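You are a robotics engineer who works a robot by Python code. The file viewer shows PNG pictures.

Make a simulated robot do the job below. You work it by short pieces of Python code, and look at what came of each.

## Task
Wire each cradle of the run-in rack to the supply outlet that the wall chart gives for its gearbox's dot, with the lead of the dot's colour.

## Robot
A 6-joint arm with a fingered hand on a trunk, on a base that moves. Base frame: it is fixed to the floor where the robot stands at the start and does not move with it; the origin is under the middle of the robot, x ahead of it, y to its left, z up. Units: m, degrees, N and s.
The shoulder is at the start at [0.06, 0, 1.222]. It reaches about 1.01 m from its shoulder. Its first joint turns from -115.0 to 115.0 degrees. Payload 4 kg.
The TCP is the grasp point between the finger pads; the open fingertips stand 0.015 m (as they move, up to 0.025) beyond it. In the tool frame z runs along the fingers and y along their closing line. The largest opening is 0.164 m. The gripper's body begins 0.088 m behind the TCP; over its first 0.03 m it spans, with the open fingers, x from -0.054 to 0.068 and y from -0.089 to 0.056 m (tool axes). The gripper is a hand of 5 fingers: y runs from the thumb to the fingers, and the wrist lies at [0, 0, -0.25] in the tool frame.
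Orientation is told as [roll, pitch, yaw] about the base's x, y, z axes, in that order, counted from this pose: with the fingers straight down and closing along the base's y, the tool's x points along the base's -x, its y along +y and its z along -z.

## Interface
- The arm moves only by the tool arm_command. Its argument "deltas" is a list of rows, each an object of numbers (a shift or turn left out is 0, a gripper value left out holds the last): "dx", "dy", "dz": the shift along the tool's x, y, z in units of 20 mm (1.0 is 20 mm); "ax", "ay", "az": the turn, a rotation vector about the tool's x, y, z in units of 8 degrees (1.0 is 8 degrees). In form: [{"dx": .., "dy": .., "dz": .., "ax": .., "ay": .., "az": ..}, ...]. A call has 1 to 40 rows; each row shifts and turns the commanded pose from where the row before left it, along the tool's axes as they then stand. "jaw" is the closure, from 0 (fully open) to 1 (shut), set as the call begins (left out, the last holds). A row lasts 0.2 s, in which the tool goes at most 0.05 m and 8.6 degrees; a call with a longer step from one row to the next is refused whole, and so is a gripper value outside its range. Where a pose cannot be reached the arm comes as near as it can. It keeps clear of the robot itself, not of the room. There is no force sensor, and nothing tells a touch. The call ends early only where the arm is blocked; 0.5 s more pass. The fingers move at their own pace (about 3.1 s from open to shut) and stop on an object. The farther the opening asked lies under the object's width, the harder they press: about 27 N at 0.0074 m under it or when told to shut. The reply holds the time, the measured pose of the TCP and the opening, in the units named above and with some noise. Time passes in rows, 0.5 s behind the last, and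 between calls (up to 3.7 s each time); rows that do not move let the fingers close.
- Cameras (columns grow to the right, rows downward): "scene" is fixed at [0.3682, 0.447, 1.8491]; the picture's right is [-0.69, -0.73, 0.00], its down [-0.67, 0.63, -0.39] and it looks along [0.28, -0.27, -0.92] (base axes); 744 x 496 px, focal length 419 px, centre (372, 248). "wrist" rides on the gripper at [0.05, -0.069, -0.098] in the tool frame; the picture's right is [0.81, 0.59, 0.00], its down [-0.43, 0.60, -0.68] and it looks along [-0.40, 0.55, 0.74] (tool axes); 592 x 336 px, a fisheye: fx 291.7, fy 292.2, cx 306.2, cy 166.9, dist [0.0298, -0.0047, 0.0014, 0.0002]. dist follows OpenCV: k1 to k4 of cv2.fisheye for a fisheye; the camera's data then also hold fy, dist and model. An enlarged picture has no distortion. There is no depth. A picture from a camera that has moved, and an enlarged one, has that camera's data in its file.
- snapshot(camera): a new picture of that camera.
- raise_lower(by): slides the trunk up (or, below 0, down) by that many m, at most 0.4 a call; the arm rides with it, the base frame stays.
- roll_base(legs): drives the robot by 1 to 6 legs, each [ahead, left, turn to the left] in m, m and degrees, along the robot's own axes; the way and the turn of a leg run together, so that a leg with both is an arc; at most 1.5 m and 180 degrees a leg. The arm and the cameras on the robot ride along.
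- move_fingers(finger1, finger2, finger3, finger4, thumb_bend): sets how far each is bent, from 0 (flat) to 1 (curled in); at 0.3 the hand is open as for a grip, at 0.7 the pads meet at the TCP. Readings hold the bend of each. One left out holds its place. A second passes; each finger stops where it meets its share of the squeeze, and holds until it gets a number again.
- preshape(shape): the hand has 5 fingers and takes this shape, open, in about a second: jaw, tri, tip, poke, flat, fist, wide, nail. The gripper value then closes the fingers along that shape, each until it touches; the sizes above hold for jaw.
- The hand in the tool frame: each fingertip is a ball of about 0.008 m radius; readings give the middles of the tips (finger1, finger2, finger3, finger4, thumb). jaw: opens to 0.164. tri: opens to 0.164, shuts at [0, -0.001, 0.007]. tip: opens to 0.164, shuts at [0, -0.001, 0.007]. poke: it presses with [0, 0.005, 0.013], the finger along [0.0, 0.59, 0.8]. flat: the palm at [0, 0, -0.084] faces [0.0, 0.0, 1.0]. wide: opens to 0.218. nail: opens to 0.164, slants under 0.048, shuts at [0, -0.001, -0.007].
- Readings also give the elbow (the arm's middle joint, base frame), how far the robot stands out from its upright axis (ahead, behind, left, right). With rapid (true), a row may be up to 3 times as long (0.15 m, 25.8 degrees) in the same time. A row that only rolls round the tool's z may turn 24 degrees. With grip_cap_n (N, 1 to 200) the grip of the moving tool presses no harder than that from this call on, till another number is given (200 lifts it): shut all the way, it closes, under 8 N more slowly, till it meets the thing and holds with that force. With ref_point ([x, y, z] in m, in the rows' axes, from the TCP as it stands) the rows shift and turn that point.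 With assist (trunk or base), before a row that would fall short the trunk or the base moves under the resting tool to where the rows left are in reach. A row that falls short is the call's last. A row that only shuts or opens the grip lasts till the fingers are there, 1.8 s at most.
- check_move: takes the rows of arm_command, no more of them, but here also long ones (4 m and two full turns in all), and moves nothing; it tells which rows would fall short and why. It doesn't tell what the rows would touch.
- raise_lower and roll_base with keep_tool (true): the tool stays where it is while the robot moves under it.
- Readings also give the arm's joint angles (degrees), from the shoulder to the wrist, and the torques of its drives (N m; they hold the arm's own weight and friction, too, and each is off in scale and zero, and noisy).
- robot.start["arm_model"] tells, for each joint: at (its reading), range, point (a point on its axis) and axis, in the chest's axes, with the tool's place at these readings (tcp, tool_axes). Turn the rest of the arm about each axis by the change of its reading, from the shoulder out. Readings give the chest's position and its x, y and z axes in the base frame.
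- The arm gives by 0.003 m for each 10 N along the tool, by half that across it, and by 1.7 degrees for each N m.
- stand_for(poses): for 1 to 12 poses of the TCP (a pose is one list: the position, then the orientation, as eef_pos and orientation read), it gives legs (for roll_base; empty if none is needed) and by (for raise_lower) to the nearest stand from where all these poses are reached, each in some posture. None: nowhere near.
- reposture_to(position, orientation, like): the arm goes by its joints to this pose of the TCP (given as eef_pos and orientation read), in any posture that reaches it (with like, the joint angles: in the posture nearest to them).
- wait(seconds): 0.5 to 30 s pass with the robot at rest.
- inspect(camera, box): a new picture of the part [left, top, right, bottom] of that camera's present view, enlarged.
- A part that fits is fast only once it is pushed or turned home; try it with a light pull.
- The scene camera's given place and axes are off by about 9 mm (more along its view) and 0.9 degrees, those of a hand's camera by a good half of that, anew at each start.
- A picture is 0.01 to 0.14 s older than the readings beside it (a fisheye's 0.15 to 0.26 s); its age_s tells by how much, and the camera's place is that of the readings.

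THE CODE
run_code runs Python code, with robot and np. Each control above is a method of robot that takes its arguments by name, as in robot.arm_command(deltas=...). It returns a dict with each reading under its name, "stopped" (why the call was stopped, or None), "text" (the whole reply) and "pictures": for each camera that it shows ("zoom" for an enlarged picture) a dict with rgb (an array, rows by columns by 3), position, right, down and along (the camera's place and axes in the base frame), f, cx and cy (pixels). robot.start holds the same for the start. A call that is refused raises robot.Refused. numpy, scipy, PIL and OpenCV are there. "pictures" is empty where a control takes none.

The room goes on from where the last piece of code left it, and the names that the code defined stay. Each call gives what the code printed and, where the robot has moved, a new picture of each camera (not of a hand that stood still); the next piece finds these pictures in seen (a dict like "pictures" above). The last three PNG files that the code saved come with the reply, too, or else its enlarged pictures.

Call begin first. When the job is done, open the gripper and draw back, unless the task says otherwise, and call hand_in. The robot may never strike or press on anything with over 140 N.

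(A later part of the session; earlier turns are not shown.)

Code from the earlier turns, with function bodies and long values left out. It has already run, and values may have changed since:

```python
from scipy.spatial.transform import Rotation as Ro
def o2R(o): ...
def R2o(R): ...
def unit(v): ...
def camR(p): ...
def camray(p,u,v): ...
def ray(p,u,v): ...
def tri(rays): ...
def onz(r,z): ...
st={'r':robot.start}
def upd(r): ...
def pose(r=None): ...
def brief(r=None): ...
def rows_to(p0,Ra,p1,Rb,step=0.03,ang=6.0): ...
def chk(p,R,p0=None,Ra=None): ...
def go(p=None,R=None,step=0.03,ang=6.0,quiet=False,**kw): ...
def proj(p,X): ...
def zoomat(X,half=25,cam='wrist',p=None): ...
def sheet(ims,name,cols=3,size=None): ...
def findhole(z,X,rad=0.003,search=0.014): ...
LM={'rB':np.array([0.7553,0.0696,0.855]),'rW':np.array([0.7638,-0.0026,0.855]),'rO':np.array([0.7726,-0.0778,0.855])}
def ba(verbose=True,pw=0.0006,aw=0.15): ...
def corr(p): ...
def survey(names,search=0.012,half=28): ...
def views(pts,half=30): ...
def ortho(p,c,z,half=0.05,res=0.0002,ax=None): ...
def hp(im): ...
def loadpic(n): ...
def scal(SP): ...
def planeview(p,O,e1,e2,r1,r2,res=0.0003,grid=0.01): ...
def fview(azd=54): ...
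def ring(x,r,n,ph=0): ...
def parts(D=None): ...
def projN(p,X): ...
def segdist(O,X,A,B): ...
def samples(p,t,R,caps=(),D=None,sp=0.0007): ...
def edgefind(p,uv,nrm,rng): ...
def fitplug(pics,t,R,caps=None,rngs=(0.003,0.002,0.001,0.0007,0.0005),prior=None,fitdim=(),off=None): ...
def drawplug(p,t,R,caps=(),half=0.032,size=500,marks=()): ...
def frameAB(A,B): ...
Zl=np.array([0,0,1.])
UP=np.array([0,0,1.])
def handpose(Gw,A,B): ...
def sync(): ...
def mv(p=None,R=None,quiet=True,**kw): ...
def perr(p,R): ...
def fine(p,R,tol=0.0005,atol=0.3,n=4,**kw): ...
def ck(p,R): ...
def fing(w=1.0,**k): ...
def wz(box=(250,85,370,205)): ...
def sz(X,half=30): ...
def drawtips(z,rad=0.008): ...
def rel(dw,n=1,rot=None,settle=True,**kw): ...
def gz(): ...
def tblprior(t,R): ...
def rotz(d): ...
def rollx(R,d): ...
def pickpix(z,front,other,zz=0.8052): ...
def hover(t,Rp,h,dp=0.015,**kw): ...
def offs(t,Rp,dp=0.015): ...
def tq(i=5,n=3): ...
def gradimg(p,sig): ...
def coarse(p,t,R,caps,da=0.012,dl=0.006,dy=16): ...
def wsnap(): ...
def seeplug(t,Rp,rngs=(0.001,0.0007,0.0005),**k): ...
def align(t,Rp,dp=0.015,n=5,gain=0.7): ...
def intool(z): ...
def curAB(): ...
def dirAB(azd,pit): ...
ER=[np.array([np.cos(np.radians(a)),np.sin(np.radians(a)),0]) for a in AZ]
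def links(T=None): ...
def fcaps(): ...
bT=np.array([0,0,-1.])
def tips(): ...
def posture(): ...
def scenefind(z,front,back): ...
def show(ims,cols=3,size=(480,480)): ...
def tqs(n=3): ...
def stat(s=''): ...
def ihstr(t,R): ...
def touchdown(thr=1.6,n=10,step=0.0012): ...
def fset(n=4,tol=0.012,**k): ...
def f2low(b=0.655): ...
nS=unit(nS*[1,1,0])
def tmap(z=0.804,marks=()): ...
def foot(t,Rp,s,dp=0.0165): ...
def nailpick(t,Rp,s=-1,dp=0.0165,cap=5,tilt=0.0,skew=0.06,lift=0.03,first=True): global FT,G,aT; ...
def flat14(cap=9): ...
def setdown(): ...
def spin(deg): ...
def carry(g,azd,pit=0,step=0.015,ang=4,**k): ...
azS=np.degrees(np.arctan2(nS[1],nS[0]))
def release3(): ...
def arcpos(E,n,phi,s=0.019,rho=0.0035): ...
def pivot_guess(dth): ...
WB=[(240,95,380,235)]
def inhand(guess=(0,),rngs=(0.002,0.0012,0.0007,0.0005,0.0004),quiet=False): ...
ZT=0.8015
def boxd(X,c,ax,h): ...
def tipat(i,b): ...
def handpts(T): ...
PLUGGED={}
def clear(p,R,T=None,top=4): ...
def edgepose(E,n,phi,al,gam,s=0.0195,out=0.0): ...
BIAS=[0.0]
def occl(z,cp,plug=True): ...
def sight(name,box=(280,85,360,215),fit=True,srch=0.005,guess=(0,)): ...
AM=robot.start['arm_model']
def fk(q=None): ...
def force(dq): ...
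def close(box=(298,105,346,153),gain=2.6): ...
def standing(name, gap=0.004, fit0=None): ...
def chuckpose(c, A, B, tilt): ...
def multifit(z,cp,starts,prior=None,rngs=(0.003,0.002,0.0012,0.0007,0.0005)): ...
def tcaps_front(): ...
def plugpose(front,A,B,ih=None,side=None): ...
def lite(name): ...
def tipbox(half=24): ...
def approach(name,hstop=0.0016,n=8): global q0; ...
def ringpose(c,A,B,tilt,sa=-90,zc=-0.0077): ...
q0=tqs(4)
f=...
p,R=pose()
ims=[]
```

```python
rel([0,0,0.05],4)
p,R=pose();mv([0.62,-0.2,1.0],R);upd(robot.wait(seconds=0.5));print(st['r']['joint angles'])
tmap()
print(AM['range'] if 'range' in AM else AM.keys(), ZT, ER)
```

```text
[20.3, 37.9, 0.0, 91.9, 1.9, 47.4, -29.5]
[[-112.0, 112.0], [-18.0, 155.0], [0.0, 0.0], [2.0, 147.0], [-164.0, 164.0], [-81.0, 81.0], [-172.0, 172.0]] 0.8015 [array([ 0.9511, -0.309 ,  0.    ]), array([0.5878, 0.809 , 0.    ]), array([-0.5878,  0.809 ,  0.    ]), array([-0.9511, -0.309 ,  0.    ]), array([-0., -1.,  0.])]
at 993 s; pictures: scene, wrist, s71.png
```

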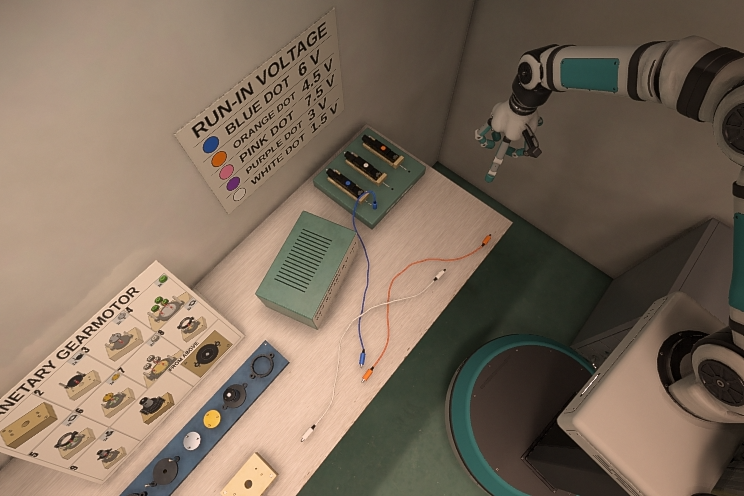

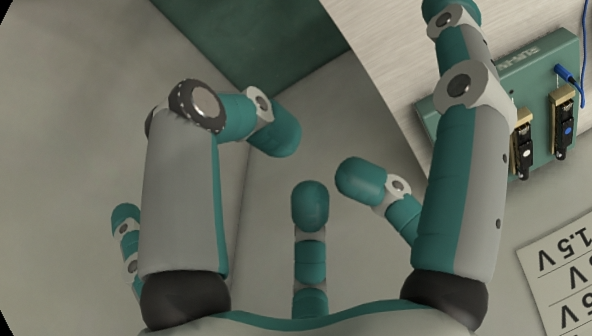

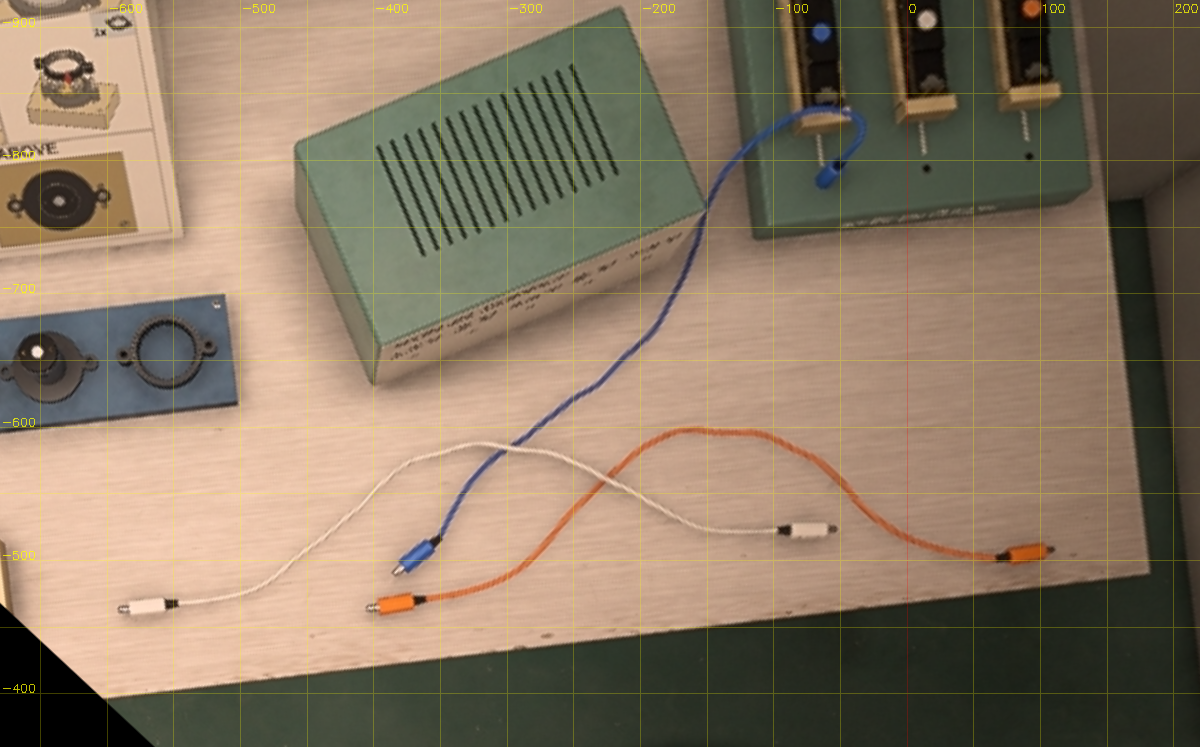

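```python
Gp=np.array([0.0038,-0.0025,-0.0078])
def ihth(th,dp=0.0195):
    a=np.cos(np.radians(th))*ER[0]+np.sin(np.radians(th))*Zl;return [Gp+dp*a,frameAB(a,ER[0])]
def rolled(rho): return Ro.from_rotvec(-nS*np.radians(rho)).apply(UP)
def Tnail(r): return np.array([tipat(0,0),(r)*ER[1]+[0,0,-0.007],r*ER[2]+[0,0,-0.007],tipat(3,0),(r+0.002)*ER[4]+[0,0,-0.0075]])
Thold=Tnail(0.0145);Thold[2]=tipat(2,0.55);Thold[3]=tipat(3,0.0)
name='s4.5'
p,R=plugpose(LM[name]+0.006*nS,-nS,rolled(30),ih=ihth(55));print('thumb dir for rho=+30',R@ER[4])
for th in (45,50,55,60,65):
    for rho in (0,20,30,36,42,50):
        for sg in (1,-1):
            p,R=plugpose(LM[name]+0.006*nS,-nS,rolled(sg*rho),ih=ihth(th))
            if (R@ER[4])[2]>0.2: break
        print(th,sg*rho,'el %.0f'%np.degrees(np.arcsin(-R[2,2])),'hold',clear(p,R,Thold,3),'open',clear(p,R,Tnail(0.022),3))
```

```text
thumb dir for rho=+30 [-0.1078  0.7111  0.6947]
45 0 el 45 hold [('f4-table', -26.6), ('f3-table', 5.4), ('f1-supply', 12.1)] open [('f4-table', -26.6), ('th-supply', 11.9), ('f1-supply', 12.1)]
45 20 el 42 hold [('f3-table', -0.6), ('f4-table', 0.6), ('f1-supply', 6.7)] open [('f4-table', 0.6), ('f1-supply', 6.7), ('f3-table', 8.9)]
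45 30 el 38 hold [('f3-table', -1.8), ('f1-supply', 0.5), ('th-supply', 13.6)] open [('f1-supply', 0.5), ('f3-table', 6.5), ('th-supply', 11.9)]
45 36 el 35 hold [('f1-supply', -4.3), ('f3-table', -2.0), ('th-supply', 13.6)] open [('f1-supply', -4.3), ('f3-table', 5.6), ('th-supply', 11.9)]
45 42 el 32 hold [('f1-supply', -9.7), ('f3-table', -2.5), ('th-supply', 13.6)] open [('f1-supply', -9.7), ('f3-table', 4.8), ('th-supply', 11.9)]
45 50 el 27 hold [('f1-supply', -18.1), ('f3-table', -2.3), ('th-supply', 13.6)] open [('f1-supply', -18.1), ('f3-table', 2.8), ('th-supply', 11.9)]
50 0 el 40 hold [('f4-table', -32.7), ('f3-table', 4.3), ('th-supply', 14.3)] open [('f4-table', -32.7), ('th-supply', 12.8), ('f2-supply', 13.2)]
50 20 el 37 hold [('f4-table', -5.1), ('f3-table', -1.7), ('f1-supply', 12.8)] open [('f4-table', -5.1), ('f3-table', 6.4), ('f1-supply', 12.8)]
50 30 el 34 hold [('f3-table', -3.4), ('f1-supply', 6.1), ('f4-table', 11.0)] open [('f3-table', 4.3), ('f1-supply', 6.1), ('f4-table', 11.0)]
50 36 el 31 hold [('f3-table', -4.2), ('f1-supply', 0.9), ('th-supply', 14.3)] open [('f1-supply', 0.9), ('f3-table', 2.6), ('th-supply', 12.8)]
50 42 el 29 hold [('f1-supply', -5.0), ('f3-table', -4.5), ('th-supply', 14.3)] open [('f1-supply', -5.0), ('f3-table', 1.0), ('th-supply', 12.8)]
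50 50 el 24 hold [('f1-supply', -13.9), ('f3-table', -4.1), ('th-supply', 14.3)] open [('f1-supply', -13.9), ('f3-table', -0.5), ('th-supply', 12.8)]
55 0 el 35 hold [('f4-table', -38.1), ('f3-table', 3.4), ('f2-supply', 15.0)] open [('f4-table', -38.1), ('f3-table', 11.5), ('f2-supply', 13.7)]
55 20 el 33 hold [('f4-table', -10.2), ('f3-table', -3.4), ('f2-supply', 15.0)] open [('f4-table', -10.2), ('f3-table', 4.2), ('f2-supply', 13.7)]
55 30 el 30 hold [('f3-table', -5.6), ('f4-table', 6.3), ('f1-supply', 9.2)] open [('f3-table', 0.3), ('f4-table', 6.3), ('f1-supply', 9.2)]
55 36 el 28 hold [('f3-table', -6.2), ('f1-supply', 4.0), ('f2-supply', 15.0)] open [('f3-table', -1.5), ('f1-supply', 4.0), ('f2-supply', 13.7)]
55 42 el 25 hold [('f3-table', -6.3), ('f1-supply', -1.9), ('f2-supply', 15.0)] open [('f3-table', -2.8), ('f1-supply', -1.9), ('f2-supply', 13.7)]
55 50 el 22 hold [('f1-supply', -11.0), ('f3-table', -5.7), ('f2-supply', 15.0)] open [('f1-supply', -11.0), ('f3-table', -3.7), ('f2-supply', 13.7)]
60 0 el 30 hold [('f4-table', -43.0), ('f3-table', 2.7), ('f2-supply', 15.0)] open [('f4-table', -43.0), ('f3-table', 9.3), ('f2-supply', 13.8)]
60 20 el 28 hold [('f4-table', -14.8), ('f3-table', -5.5), ('f2-supply', 15.0)] open [('f4-table', -14.8), ('f3-table', -0.3), ('f2-supply', 13.8)]
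60 30 el 26 hold [('f3-table', -7.5), ('f4-table', 2.0), ('f1-supply', 12.1)] open [('f3-table', -3.9), ('f4-table', 2.0), ('f1-supply', 12.1)]
60 36 el 24 hold [('f3-table', -8.0), ('f1-supply', 6.9), ('f4-table', 12.8)] open [('f3-table', -5.4), ('f1-supply', 6.9), ('f4-table', 12.8)]
60 42 el 22 hold [('f3-table', -8.0), ('f1-supply', 0.8), ('f2-supply', 15.0)] open [('f3-table', -6.3), ('f1-supply', 0.8), ('f2-supply', 13.8)]
60 50 el 19 hold [('f1-supply', -8.8), ('f3-table', -7.1), ('f2-supply', 15.0)] open [('f1-supply', -8.8), ('f3-table', -6.8), ('f2-supply', 13.8)]
65 0 el 25 hold [('f4-table', -47.3), ('f3-table', 0.8), ('f2-supply', 14.9)] open [('f4-table', -47.3), ('f3-table', 5.9), ('f2-supply', 14.0)]
65 20 el 23 hold [('f4-table', -18.8), ('f3-table', -7.3), ('f2-supply', 14.9)] open [('f4-table', -18.8), ('f3-table', -4.6), ('f2-supply', 14.0)]
65 30 el 21 hold [('f3-table', -9.1), ('f4-table', -1.6), ('f2-supply', 14.9)] open [('f3-table', -7.8), ('f4-table', -1.6), ('f2-supply', 14.0)]
65 36 el 20 hold [('f3-table', -9.6), ('f4-table', 9.3), ('f1-supply', 9.5)] open [('f3-table', -9.1), ('f4-table', 9.3), ('f1-supply', 9.5)]
65 42 el 18 hold [('f3-table', -9.4), ('f1-supply', 2.9), ('f2-supply', 14.9)] open [('f3-table', -9.7), ('f1-supply', 2.9), ('f2-supply', 14.0)]
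65 50 el 16 hold [('f3-table', -8.3), ('f1-supply', -6.7), ('f2-supply', 14.9)] open [('f3-table', -9.8), ('f1-supply', -6.7), ('f2-table', 13.0)]
at 993 s; pictures: none, as the robot has not moved
```

```python
def mapplug(f,b):
    P=lambda u:np.array([0.92-u[1]*0.00075,0.68-u[0]*0.00075,0.8052]);a,c=P(f),P(b)
    return a,rollx(frameAB(a-c,UP),22.5)
def azof(Rp): return np.degrees(np.arctan2(Rp[1,0],Rp[0,0]))
t,Rp=mapplug((828,529),(790,530));print(t,azof(Rp))
upd(robot.preshape(shape='nail'));upd(robot.arm_command(deltas=[{}]*6,jaw=0.7,grip_cap_n=200))
aT=unit([1,-0.08,0]);FT=frameAB(aT,bT);G=np.array([0,-0.0012,-0.007])
p,R=pose();mv([0.56,0.0,0.98],R);spin(-90);print(st['r']['joint angles'],R2o(pose()[1]))
p,R=handpose(t-0.0165*Rp[:,0]+[0,0,0.08],Rp[:,0],UP);print(ck(p,R))
```

```text
[0.5232 0.059  0.8052] -88.49256424122497
[0.3, 27.2, 0.0, 113.1, 0.8, 36.7, -99.1] [ 0.  -3.   8.2]
every row is in reach
at 1001 s; pictures: scene, wrist
```

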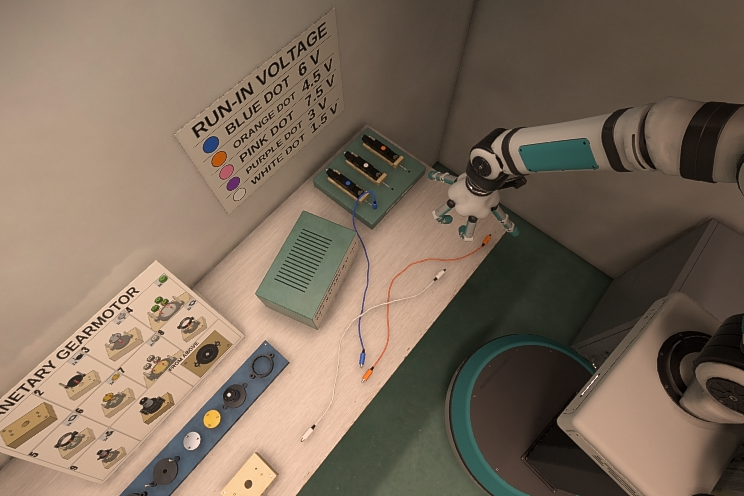

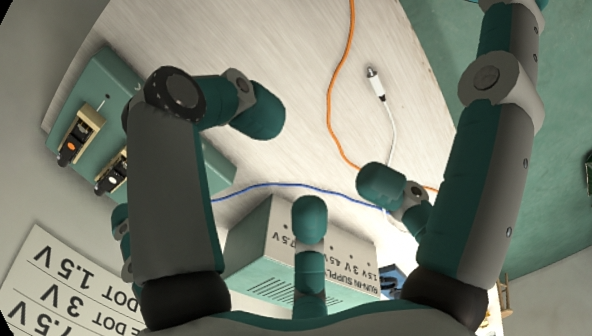

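```python
hover(t,Rp,0.87,dp=0.0165);print(st['r']['joint angles']);hover(t,Rp,0.835,dp=0.0165);print(st['r']['joint angles'])
t,Rp,im=seeplug(t,Rp,da=0.006,dl=0.005,dy=8);print(t,azof(Rp));show([im,wsnap()['rgb']],cols=2,size=(600,600))
```

```text
[-9.2, 40.9, 0.0, 114.1, 0.3, 24.8, -167.9]
[-9.2, 45.6, 0.0, 112.5, 0.2, 21.9, -167.9]
[0.5226 0.0621 0.8052] -89.18363653486469
at 1006 s; pictures: scene, wrist, s72.png
```

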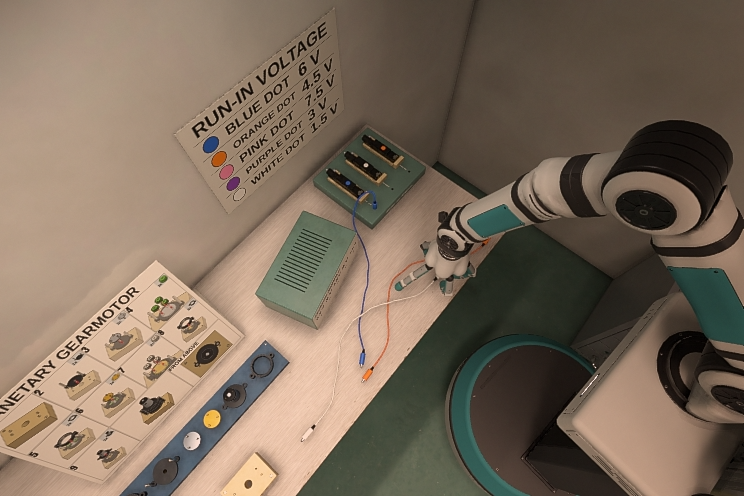

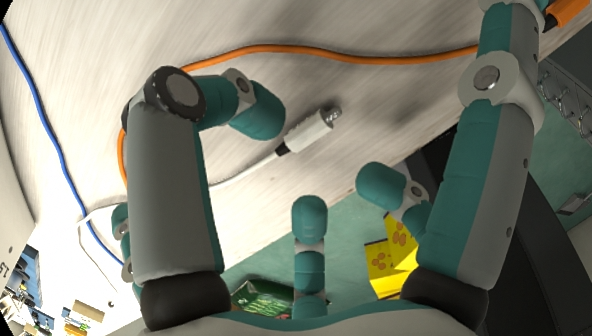

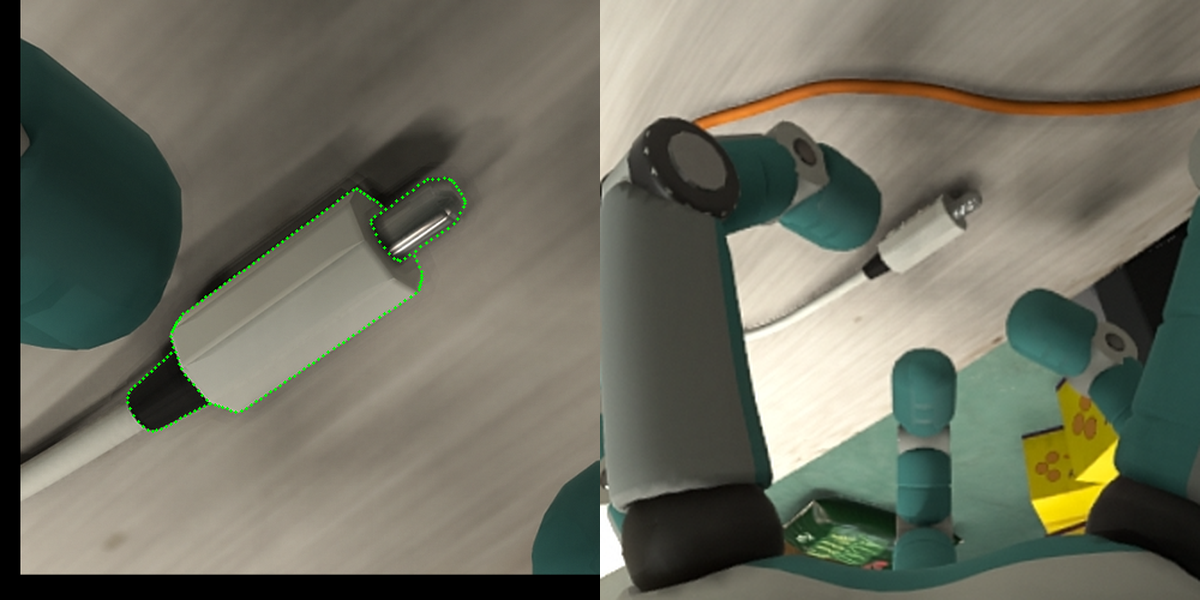

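```python
WB[0]=(265,95,385,215)
ims=nailpick(t,Rp,s=+1,dp=0.0165,first=False);print(st['r']['joint angles']);show(ims,cols=2,size=(600,600))
```

```text
off [ 0.6 -1.4  0.5] [0.5206 0.0787 0.8207]
  off [1.5 0.8 0.5] [0.5235 0.0789 0.8215]
  off [-0.2 -0.2  0.4] [0.5228 0.0774 0.8186]
[0.524  0.0771 0.8128] [-0.07 -0.16 -0.29 -0.1   0.    0.02 -0.01] [-10.7, -8.3, -6.8, -6.3, -7.0]
[0.5239 0.0767 0.8113] [-0.13 -0.03 -0.1   0.07 -0.06  0.02 -0.01] [-10.7, -8.3, -6.8, -6.3, -7.0]
[0.5219 0.078  0.8115] [-0.19  0.09 -0.33 -0.1  -0.04  0.02  0.02] [-10.7, -8.3, -6.8, -6.3, -7.0]
[0.5237 0.0768 0.8092] [-0.05 -0.17 -0.1   0.24  0.01  0.01 -0.01] [-10.7, -8.3, -6.8, -6.3, -7.0]
[0.523  0.0754 0.8076] [-0.25  0.02 -0.2   0.3  -0.01  0.   -0.03] [-10.7, -8.3, -7.6, -11.4, -8.5]
[0.5234 0.0754 0.8075] [-0.58  1.08 -0.05  1.02  0.    0.16  0.04] [-10.7, -8.3, -8.0, -11.4, -6.2]
opening 0.013
 [0.5245 0.0767 0.8369] [0.93, -21.58, -0.88, -3.46, 0.05, -0.11, -0.22] bend [0.15, 0.73, 0.73, 0.23, 0.61] [[102.2, -33.2, -2.7], [7.9, 10.6, -8.0], [-7.9, 11.8, -7.5], [-94.3, -30.2, 2.5], [0.3, -13.8, -7.8]]
front [14.9 -2.6 -7.2] tip [23.9 -2.9 -7.4] axis [ 0.999 -0.037 -0.015] theta -0.8 | pinch from front 15.0 off 0.0 sc 5.5
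[-9.4, 45.7, 0.0, 112.3, 0.1, 22.1, -168.0]
at 1031 s; pictures: scene, wrist, s73.png
```

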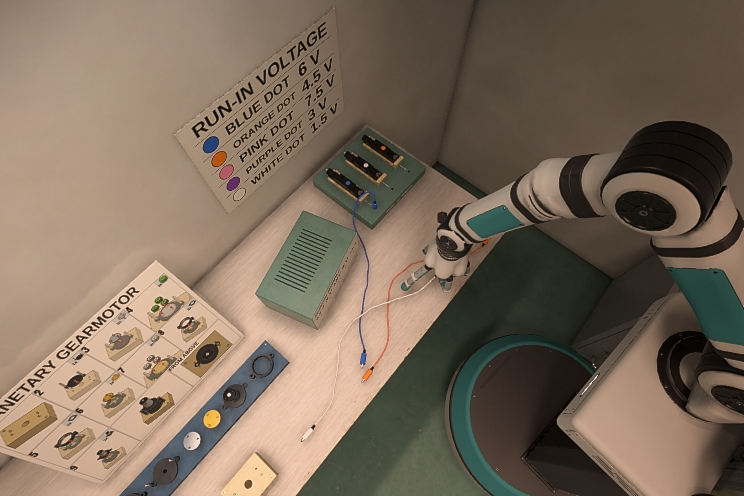

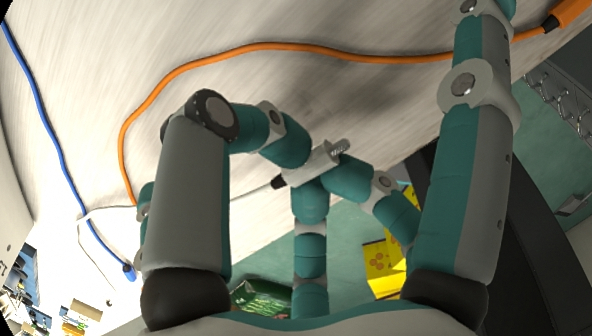

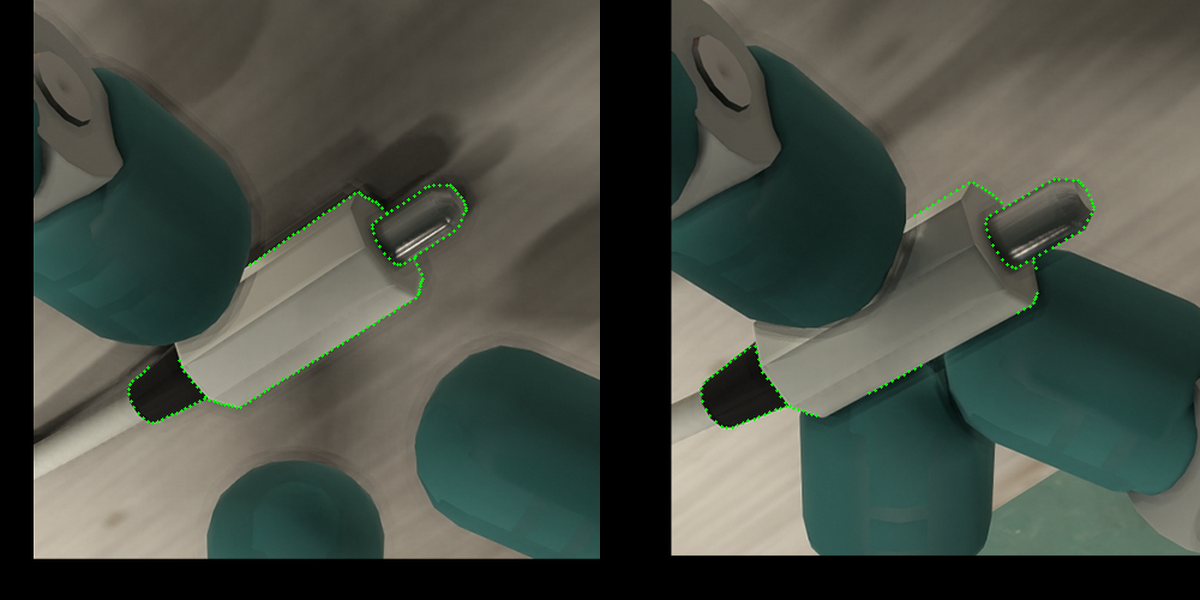

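```python
flat14(12);stat()
aT=ER[0].copy();FT=frameAB(aT,bT);G=np.array([0.0038,-0.0025,-0.0078])
E=LM['s7.5']+0.06*UP
g=gz();carry([0.56,0.11,0.90],-125,0);carry([0.62,0.17,0.96],azS,5)
carry(arcpos(E,nS,15,s=0.0195)+[0,0,0.012],azS,15);print(st['r']['joint angles'])
WB[0]=(240,70,400,230)
im0=inhand();p,R=pose();print(clear(p,R))
release3();im1=inhand((0,8));show([im0,im1],cols=2,size=(600,600))
```

```text
[0.5246 0.0767 0.8368] [0.49, -21.92, -0.77, -3.36, 0.04, 0.01, -0.19] bend [0.0, 0.73, 0.73, 0.09, 0.61] [[115.6, -37.1, -12.6], [6.2, 9.9, -7.5], [-7.2, 11.1, -9.3], [-110.7, -35.9, -9.8], [0.2, -12.8, -8.0]]
[-16.8, 49.0, 0.0, 87.0, 3.5, 29.1, -80.7]
front [14.9 -2.2 -7.5] tip [23.9 -2.3 -7.3] axis [ 1.    -0.013  0.018] theta 1.1 | pinch from front 11.1 off -0.1 sc 5.2
[('f3-supply', 8.5), ('f2-supply', 12.2), ('th-supply', 13.5), ('f4-supply', 45.9)]
6
 [0.6918 0.1976 0.9244] [0.36, -26.13, -1.0, -6.66, 0.11, -0.41, -0.23] bend [0.0, 0.73, 0.09, 0.08, 0.61] [[117.6, -37.7, -16.1], [7.1, 11.0, -8.3], [-69.0, 93.3, -9.1], [-110.0, -35.4, -10.5], [0.6, -11.4, -9.4]]
front [14.1 -2.8 -5.8] tip [22.9 -4.6 -5.6] axis [ 0.979 -0.201  0.027] theta 1.5 | pinch from front 10.2 off -1.7 sc 5.4
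at 1052 s; pictures: scene, wrist, s74.png
```

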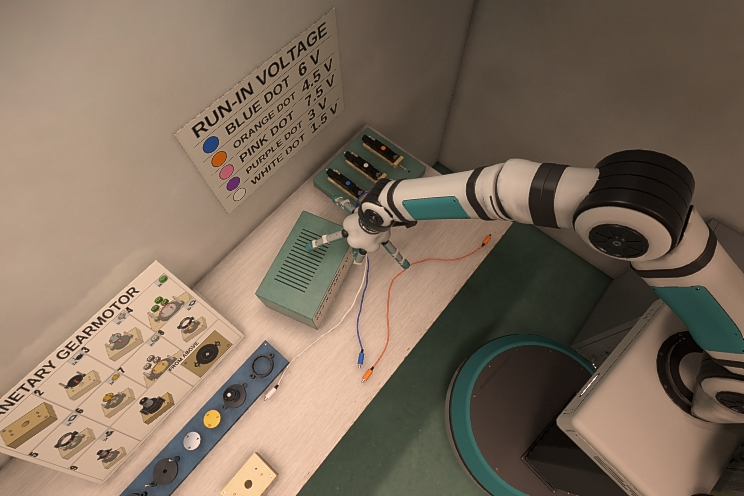

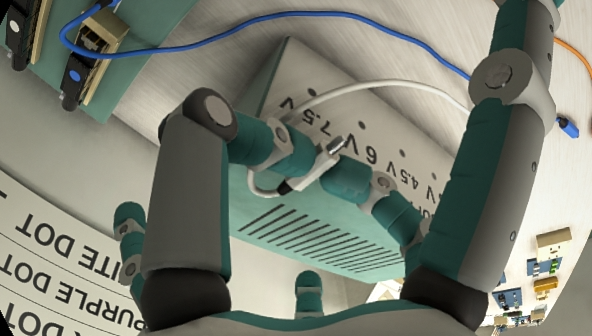

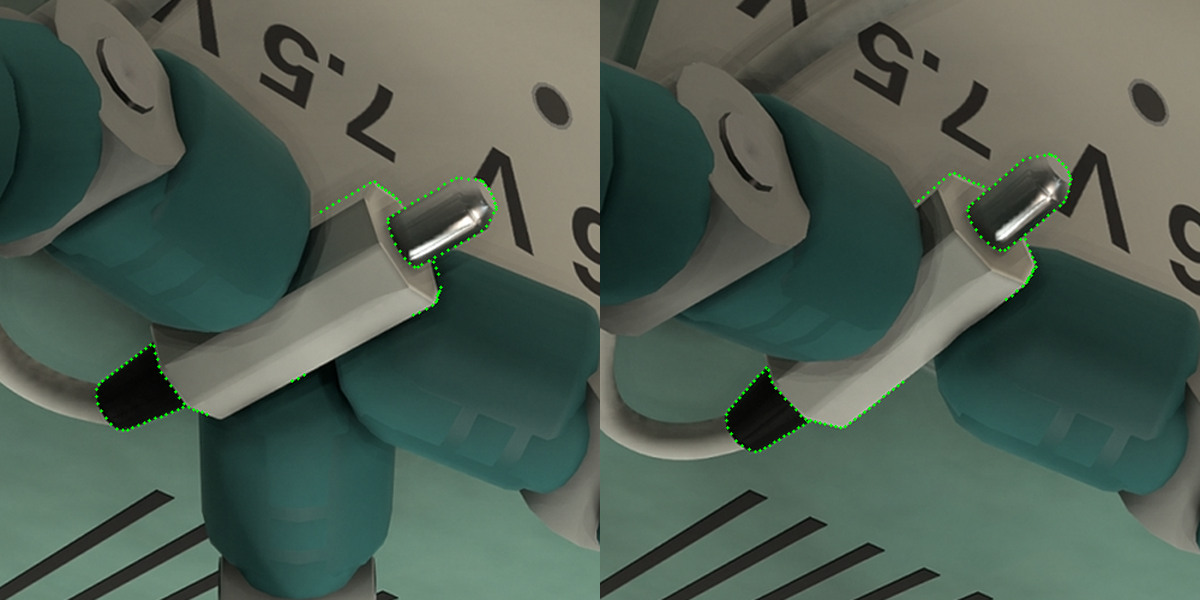

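```python
ims=[];S_=0.0215;q0=tqs(3)
for phi in (15,22,29,36,43):
    carry(arcpos(E,nS,phi,s=S_),azS,15,step=0.001);print(phi,np.round(force(tqs(1)-q0),1),end=' ');ims.append(inhand((0,4,9)))
show(ims)
```

```text
15 [-0.1  0.  -0. ] front [12.6 -3.2 -1.5] tip [20.9 -5.4  0.9] axis [ 0.93  -0.25   0.269] theta 15.6 | pinch from front 10.0 off -3.8 sc 4.9
22 [ 0.1  0.5 -0.4] front [13.6 -4.9 -2.1] tip [21.4 -6.3  2.3] axis [ 0.859 -0.158  0.487] theta 29.1 | pinch from front 11.6 off -0.0 sc 1.4
29 [ 0.4  0.3 -0.7] front [14.  -8.  -4.3] tip [ 21.3 -10.    0.6] axis [ 0.81  -0.22   0.544] theta 33.0 | pinch from front 11.3 off 3.3 sc 1.8
36 [ 0.4  0.5 -0.5] front [11.9 -9.5 -5.5] tip [ 18.2 -11.6   0.7] axis [ 0.693 -0.229  0.683] theta 43.1 | pinch from front 8.8 off 5.1 sc 1.9
43 [ 0.3  0.4 -0.5] front [ 13.  -13.6  -9.2] tip [ 19.2 -15.9  -3. ] axis [ 0.688 -0.25   0.682] theta 43.0 | pinch from front 8.2 off 9.3 sc 2.3
at 1070 s; pictures: scene, wrist, s75.png
```

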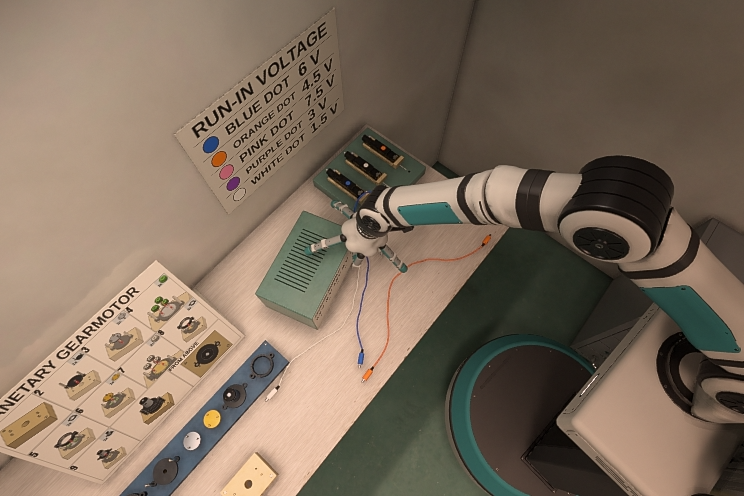

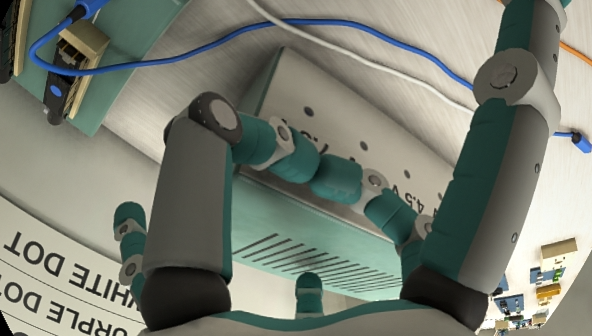

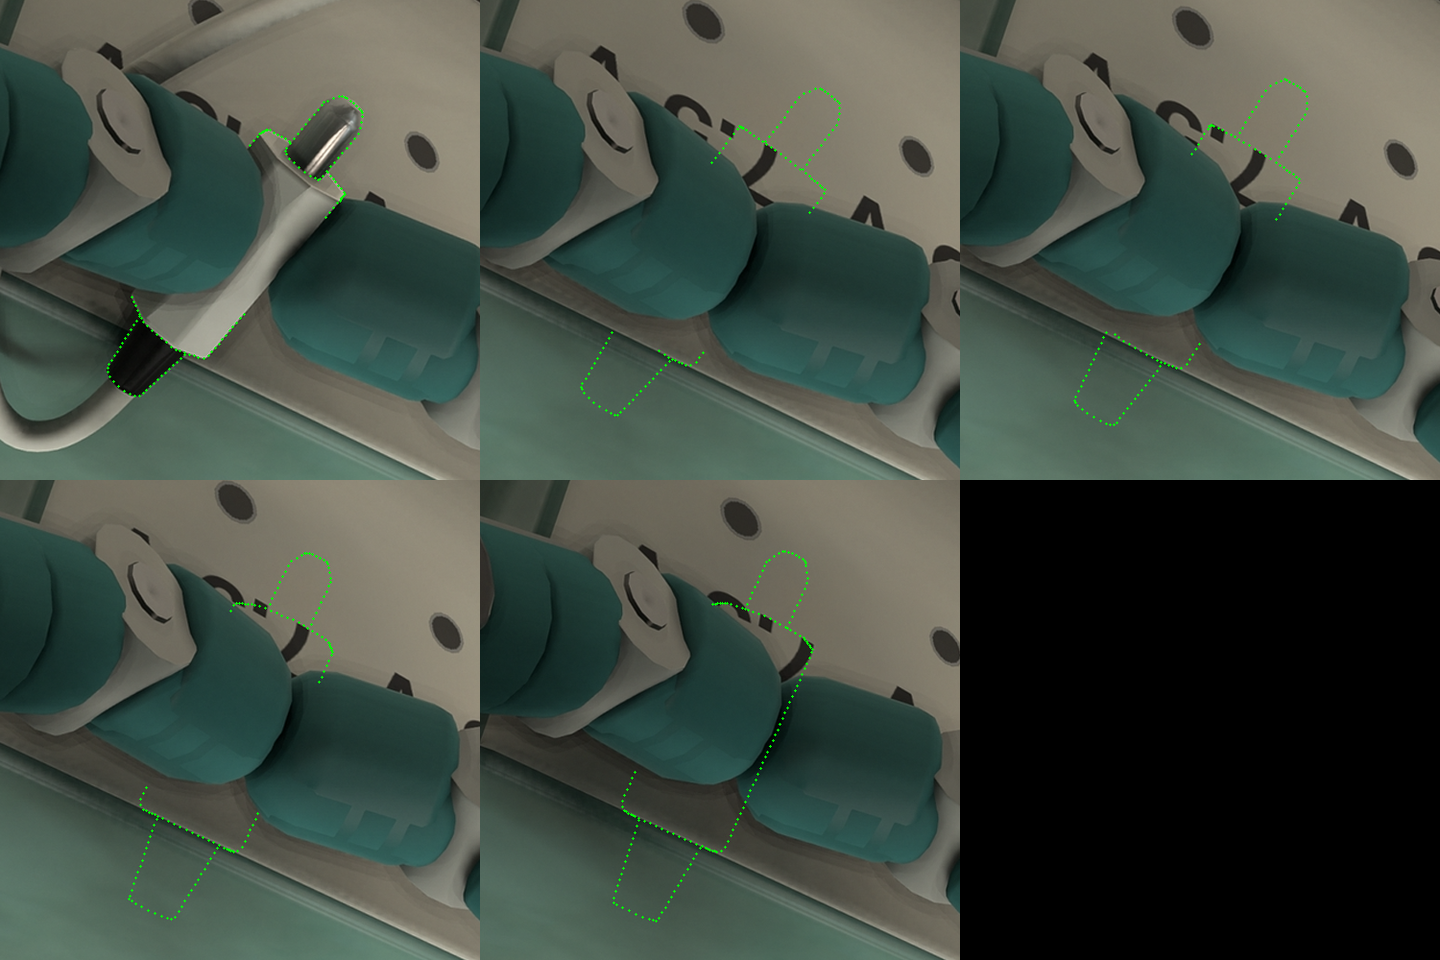

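```python
rel(0.02*nS+[0,0,0.05],4)
upd(robot.arm_command(deltas=[{}]*2,jaw=0.7,grip_cap_n=200))
carry([0.62,-0.2,1.0],azS+20,0);tmap()
```

```text
at 1079 s; pictures: scene, wrist, s76.png
```

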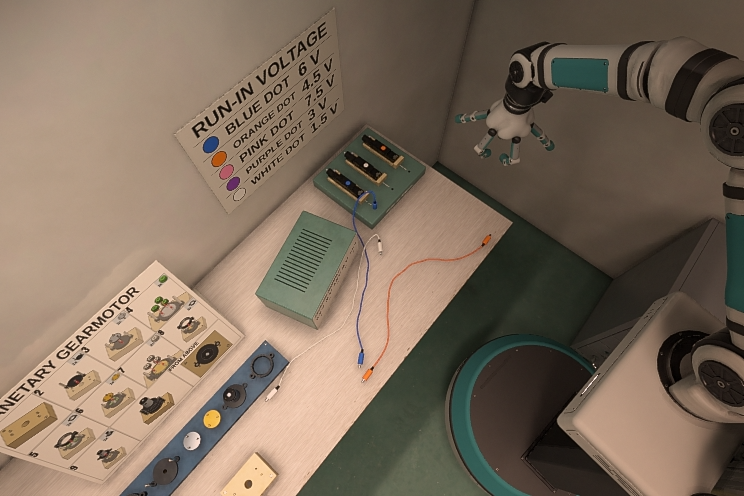

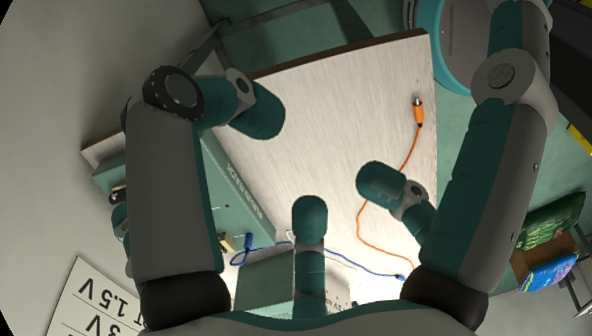

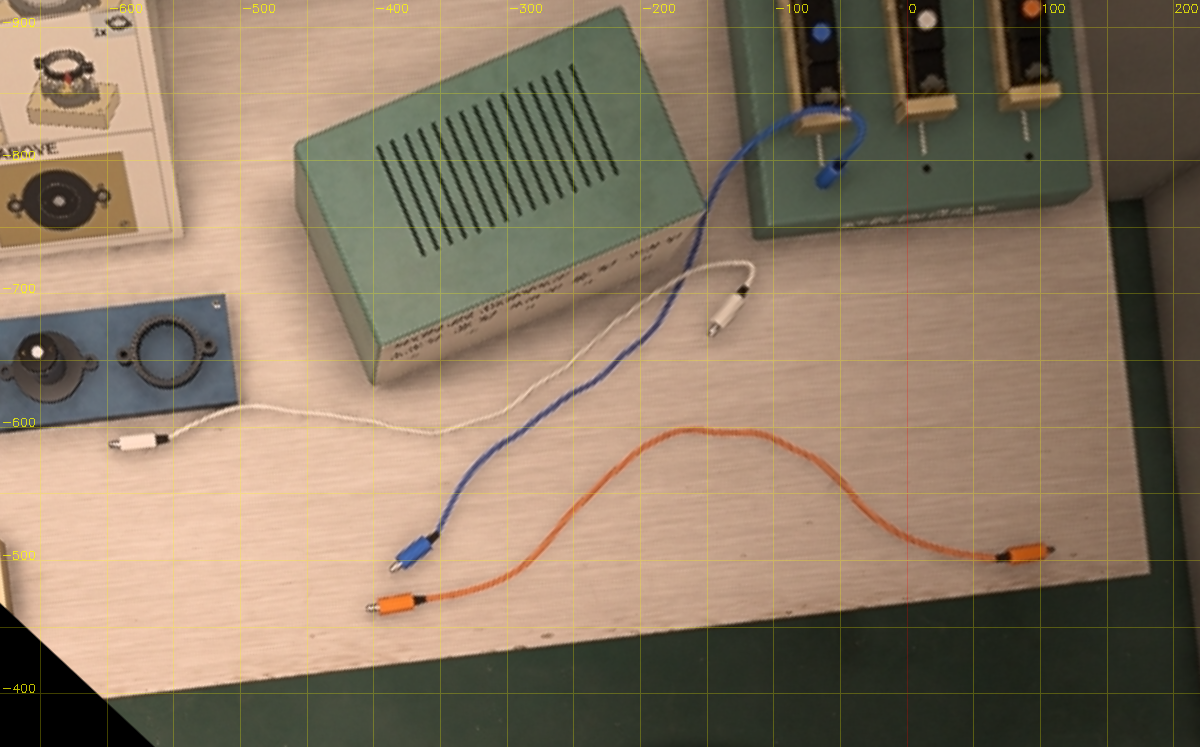

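```python
t,Rp=mapplug((717,325),(740,296));print(t,azof(Rp))
fset(5,finger3=0.35);tips()
def vert(xaz):  # vertical hand with tool x at this azimuth
    x=np.array([np.cos(np.radians(xaz)),np.sin(np.radians(xaz)),0]);z=-UP;return np.array([x,np.cross(z,x),z]).T
T3=tipat(2,0.35);R=vert(108);c=t-0.033*Rp[:,0];c[2]=0.85;p=c-R@T3
print(clear(p-[0,0,0.034],R,top=6))
mv([0.60,0.0,1.0],vert(170));mv([p[0],p[1],0.97],R);mv(p,R);upd(robot.wait(seconds=0.5));print(st['r']['joint angles'])
t,Rp,im=seeplug(t,Rp,da=0.008,dl=0.006,dy=10);print(t,azof(Rp));show([im],cols=1,size=(600,600))
```

```text
[0.6763 0.1422 0.8052] 141.58194465517812
bend [0.0, 0.62, 0.35, 0.0, 0.48] [[112.9, -36.0, -10.1], [19.0, 26.3, -6.7], [-46.6, 64.2, 7.3], [-111.8, -37.2, -11.0], [1.2, -32.4, -6.3]]
[('f3-table', 4.4), ('th-table', 18.0), ('f2-table', 18.4), ('f1-table', 21.8), ('f4-table', 22.7), ('f3-rack', 24.7)]
[-14.4, 52.6, 0.0, 89.7, 0.1, 37.4, -3.4]
[0.6741 0.1422 0.8052] 143.16380860571476
at 1089 s; pictures: scene, wrist, s77.png
```

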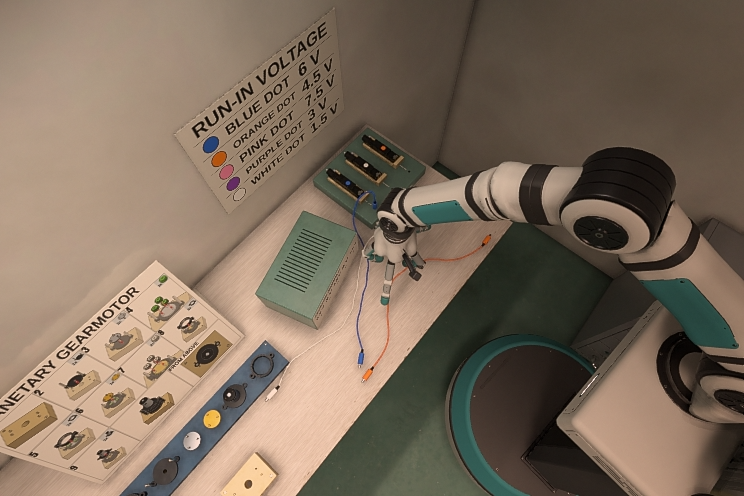

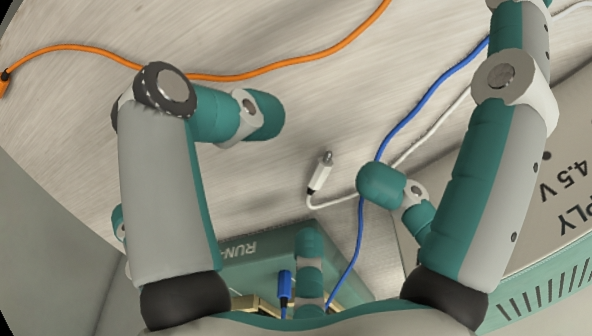

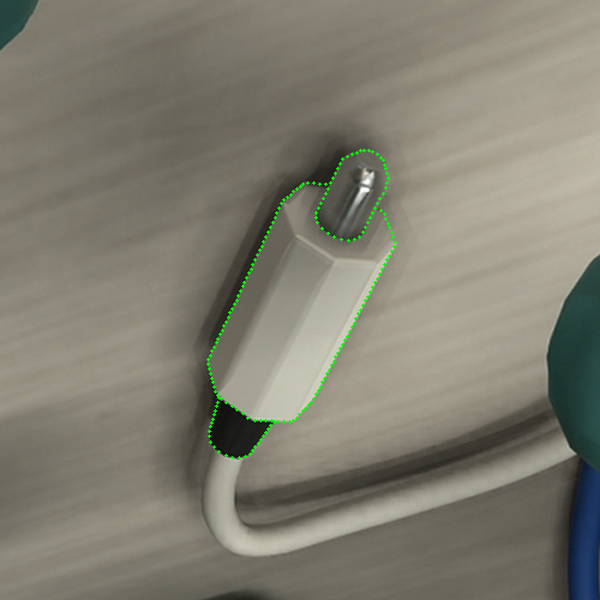

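```python
ims=[wz((310,140,420,250))['rgb']]
R=vert(108);T3=np.array(st['r']['fingertips'][2]);T3=(T3+tipat(2,0.35))/2
c=t-0.0345*Rp[:,0];c[2]=0.83;mv(c-R@T3,R);upd(robot.wait(seconds=0.5));q0=tqs(3);ims.append(wz((250,140,370,260))['rgb'])
c[2]=0.8185;mv(c-R@T3,R,step=0.004);print(np.round(force(tqs(2)-q0),1),pose()[0]+pose()[1]@T3,c);ims.append(wz((250,140,370,260))['rgb'])
show(ims)
```

```text
[-0.1 -0.   0.5] [0.7031 0.1214 0.819 ] [0.7017 0.1215 0.8185]
at 1094 s; pictures: scene, wrist, s78.png
```

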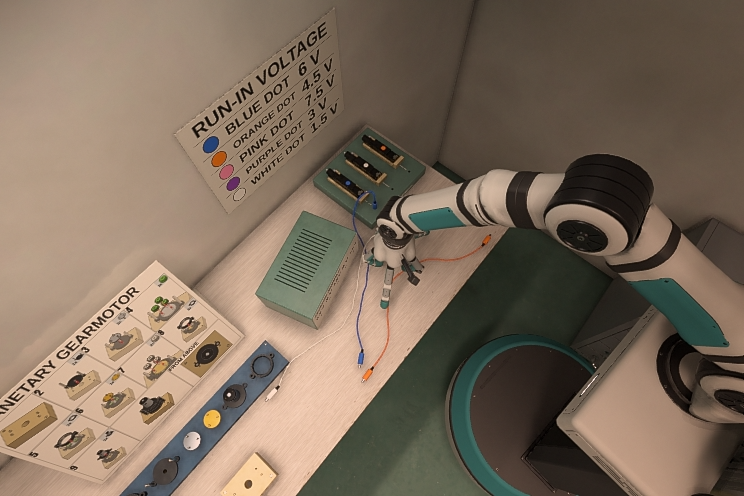

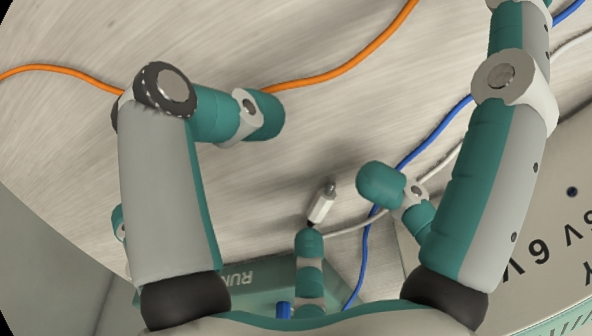

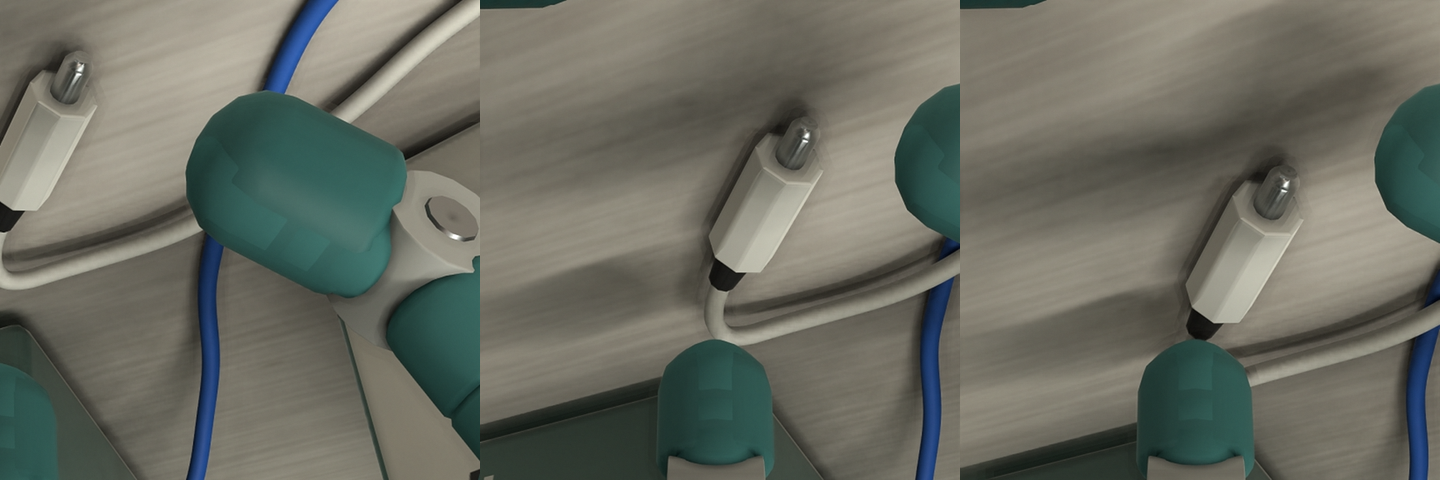

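```python
rel([0,0,-0.0028]);print(np.round(force(tqs(2)-q0),1));ims=[wz((250,140,370,260))['rgb']]
d=np.array([np.cos(np.radians(146)),np.sin(np.radians(146)),0])
for i in range(3):
    rel(0.015*d,5);print(np.round(force(tqs(1)-q0),1),pose()[0]+pose()[1]@T3);ims.append(wz((250,140,370,260))['rgb'])
show(ims,cols=4,size=(440,440))
```

```text
[-0.1  0.3  0.2]
[0.1 0.  0.2] [0.6887 0.1292 0.8162]
[0.1 0.1 1.1] [0.6755 0.1396 0.8151]
[0.6 0.1 2.6] [0.6631 0.1469 0.8157]
at 1103 s; pictures: scene, wrist, s79.png
```

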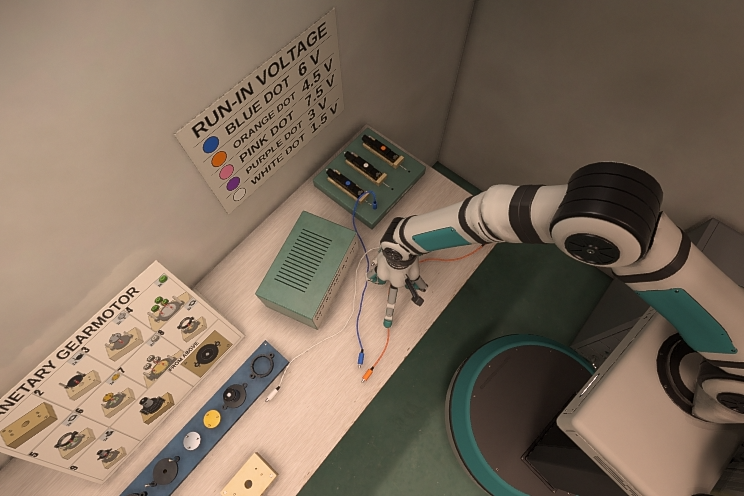

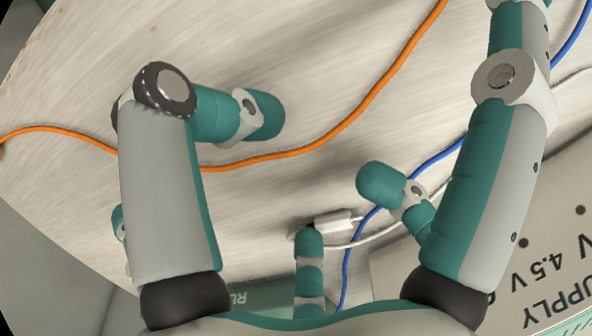

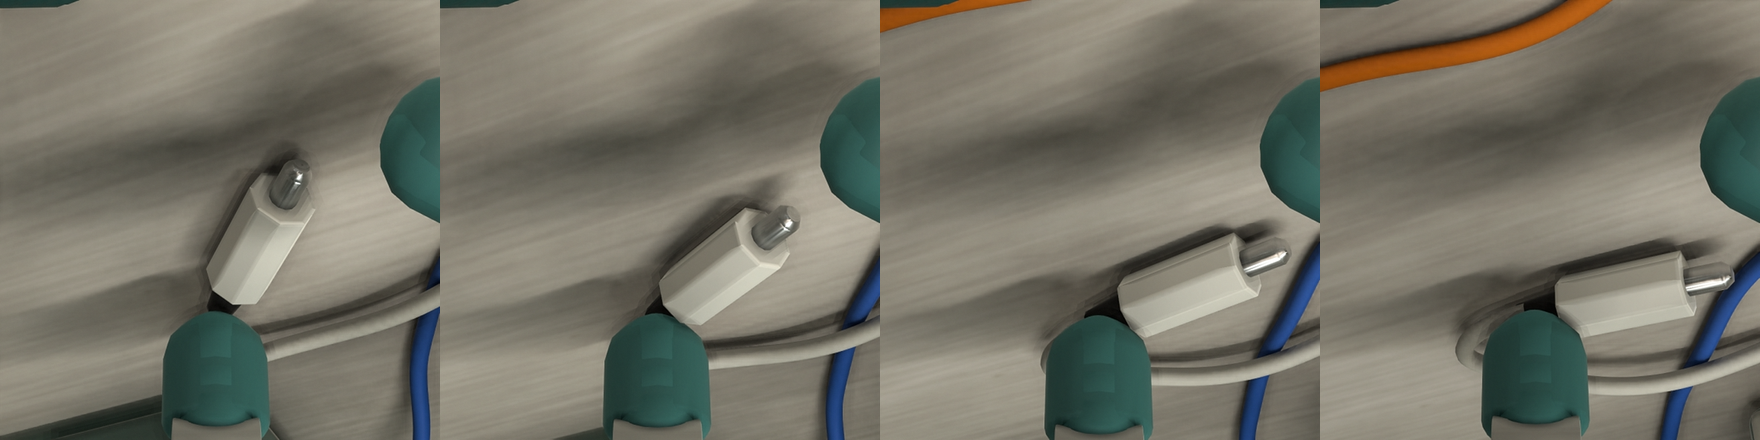

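```python
ims=[]
d=np.array([np.cos(np.radians(-135)),np.sin(np.radians(-135)),0])
for i in range(3):
    rel(0.015*d+[0,0,-0.0005],5);print(np.round(force(tqs(1)-q0),1),pose()[0]+pose()[1]@T3);ims.append(wz((240,140,400,300))['rgb'])
show(ims,cols=3)
```

```text
[-0.1  0.2  2.6] [0.6543 0.1351 0.8154]
[ 0.1 -0.   4.3] [0.6421 0.1248 0.8163]
[ 0.2 -0.1  4.6] [0.6309 0.1146 0.8151]
at 1112 s; pictures: scene, wrist, s80.png
```

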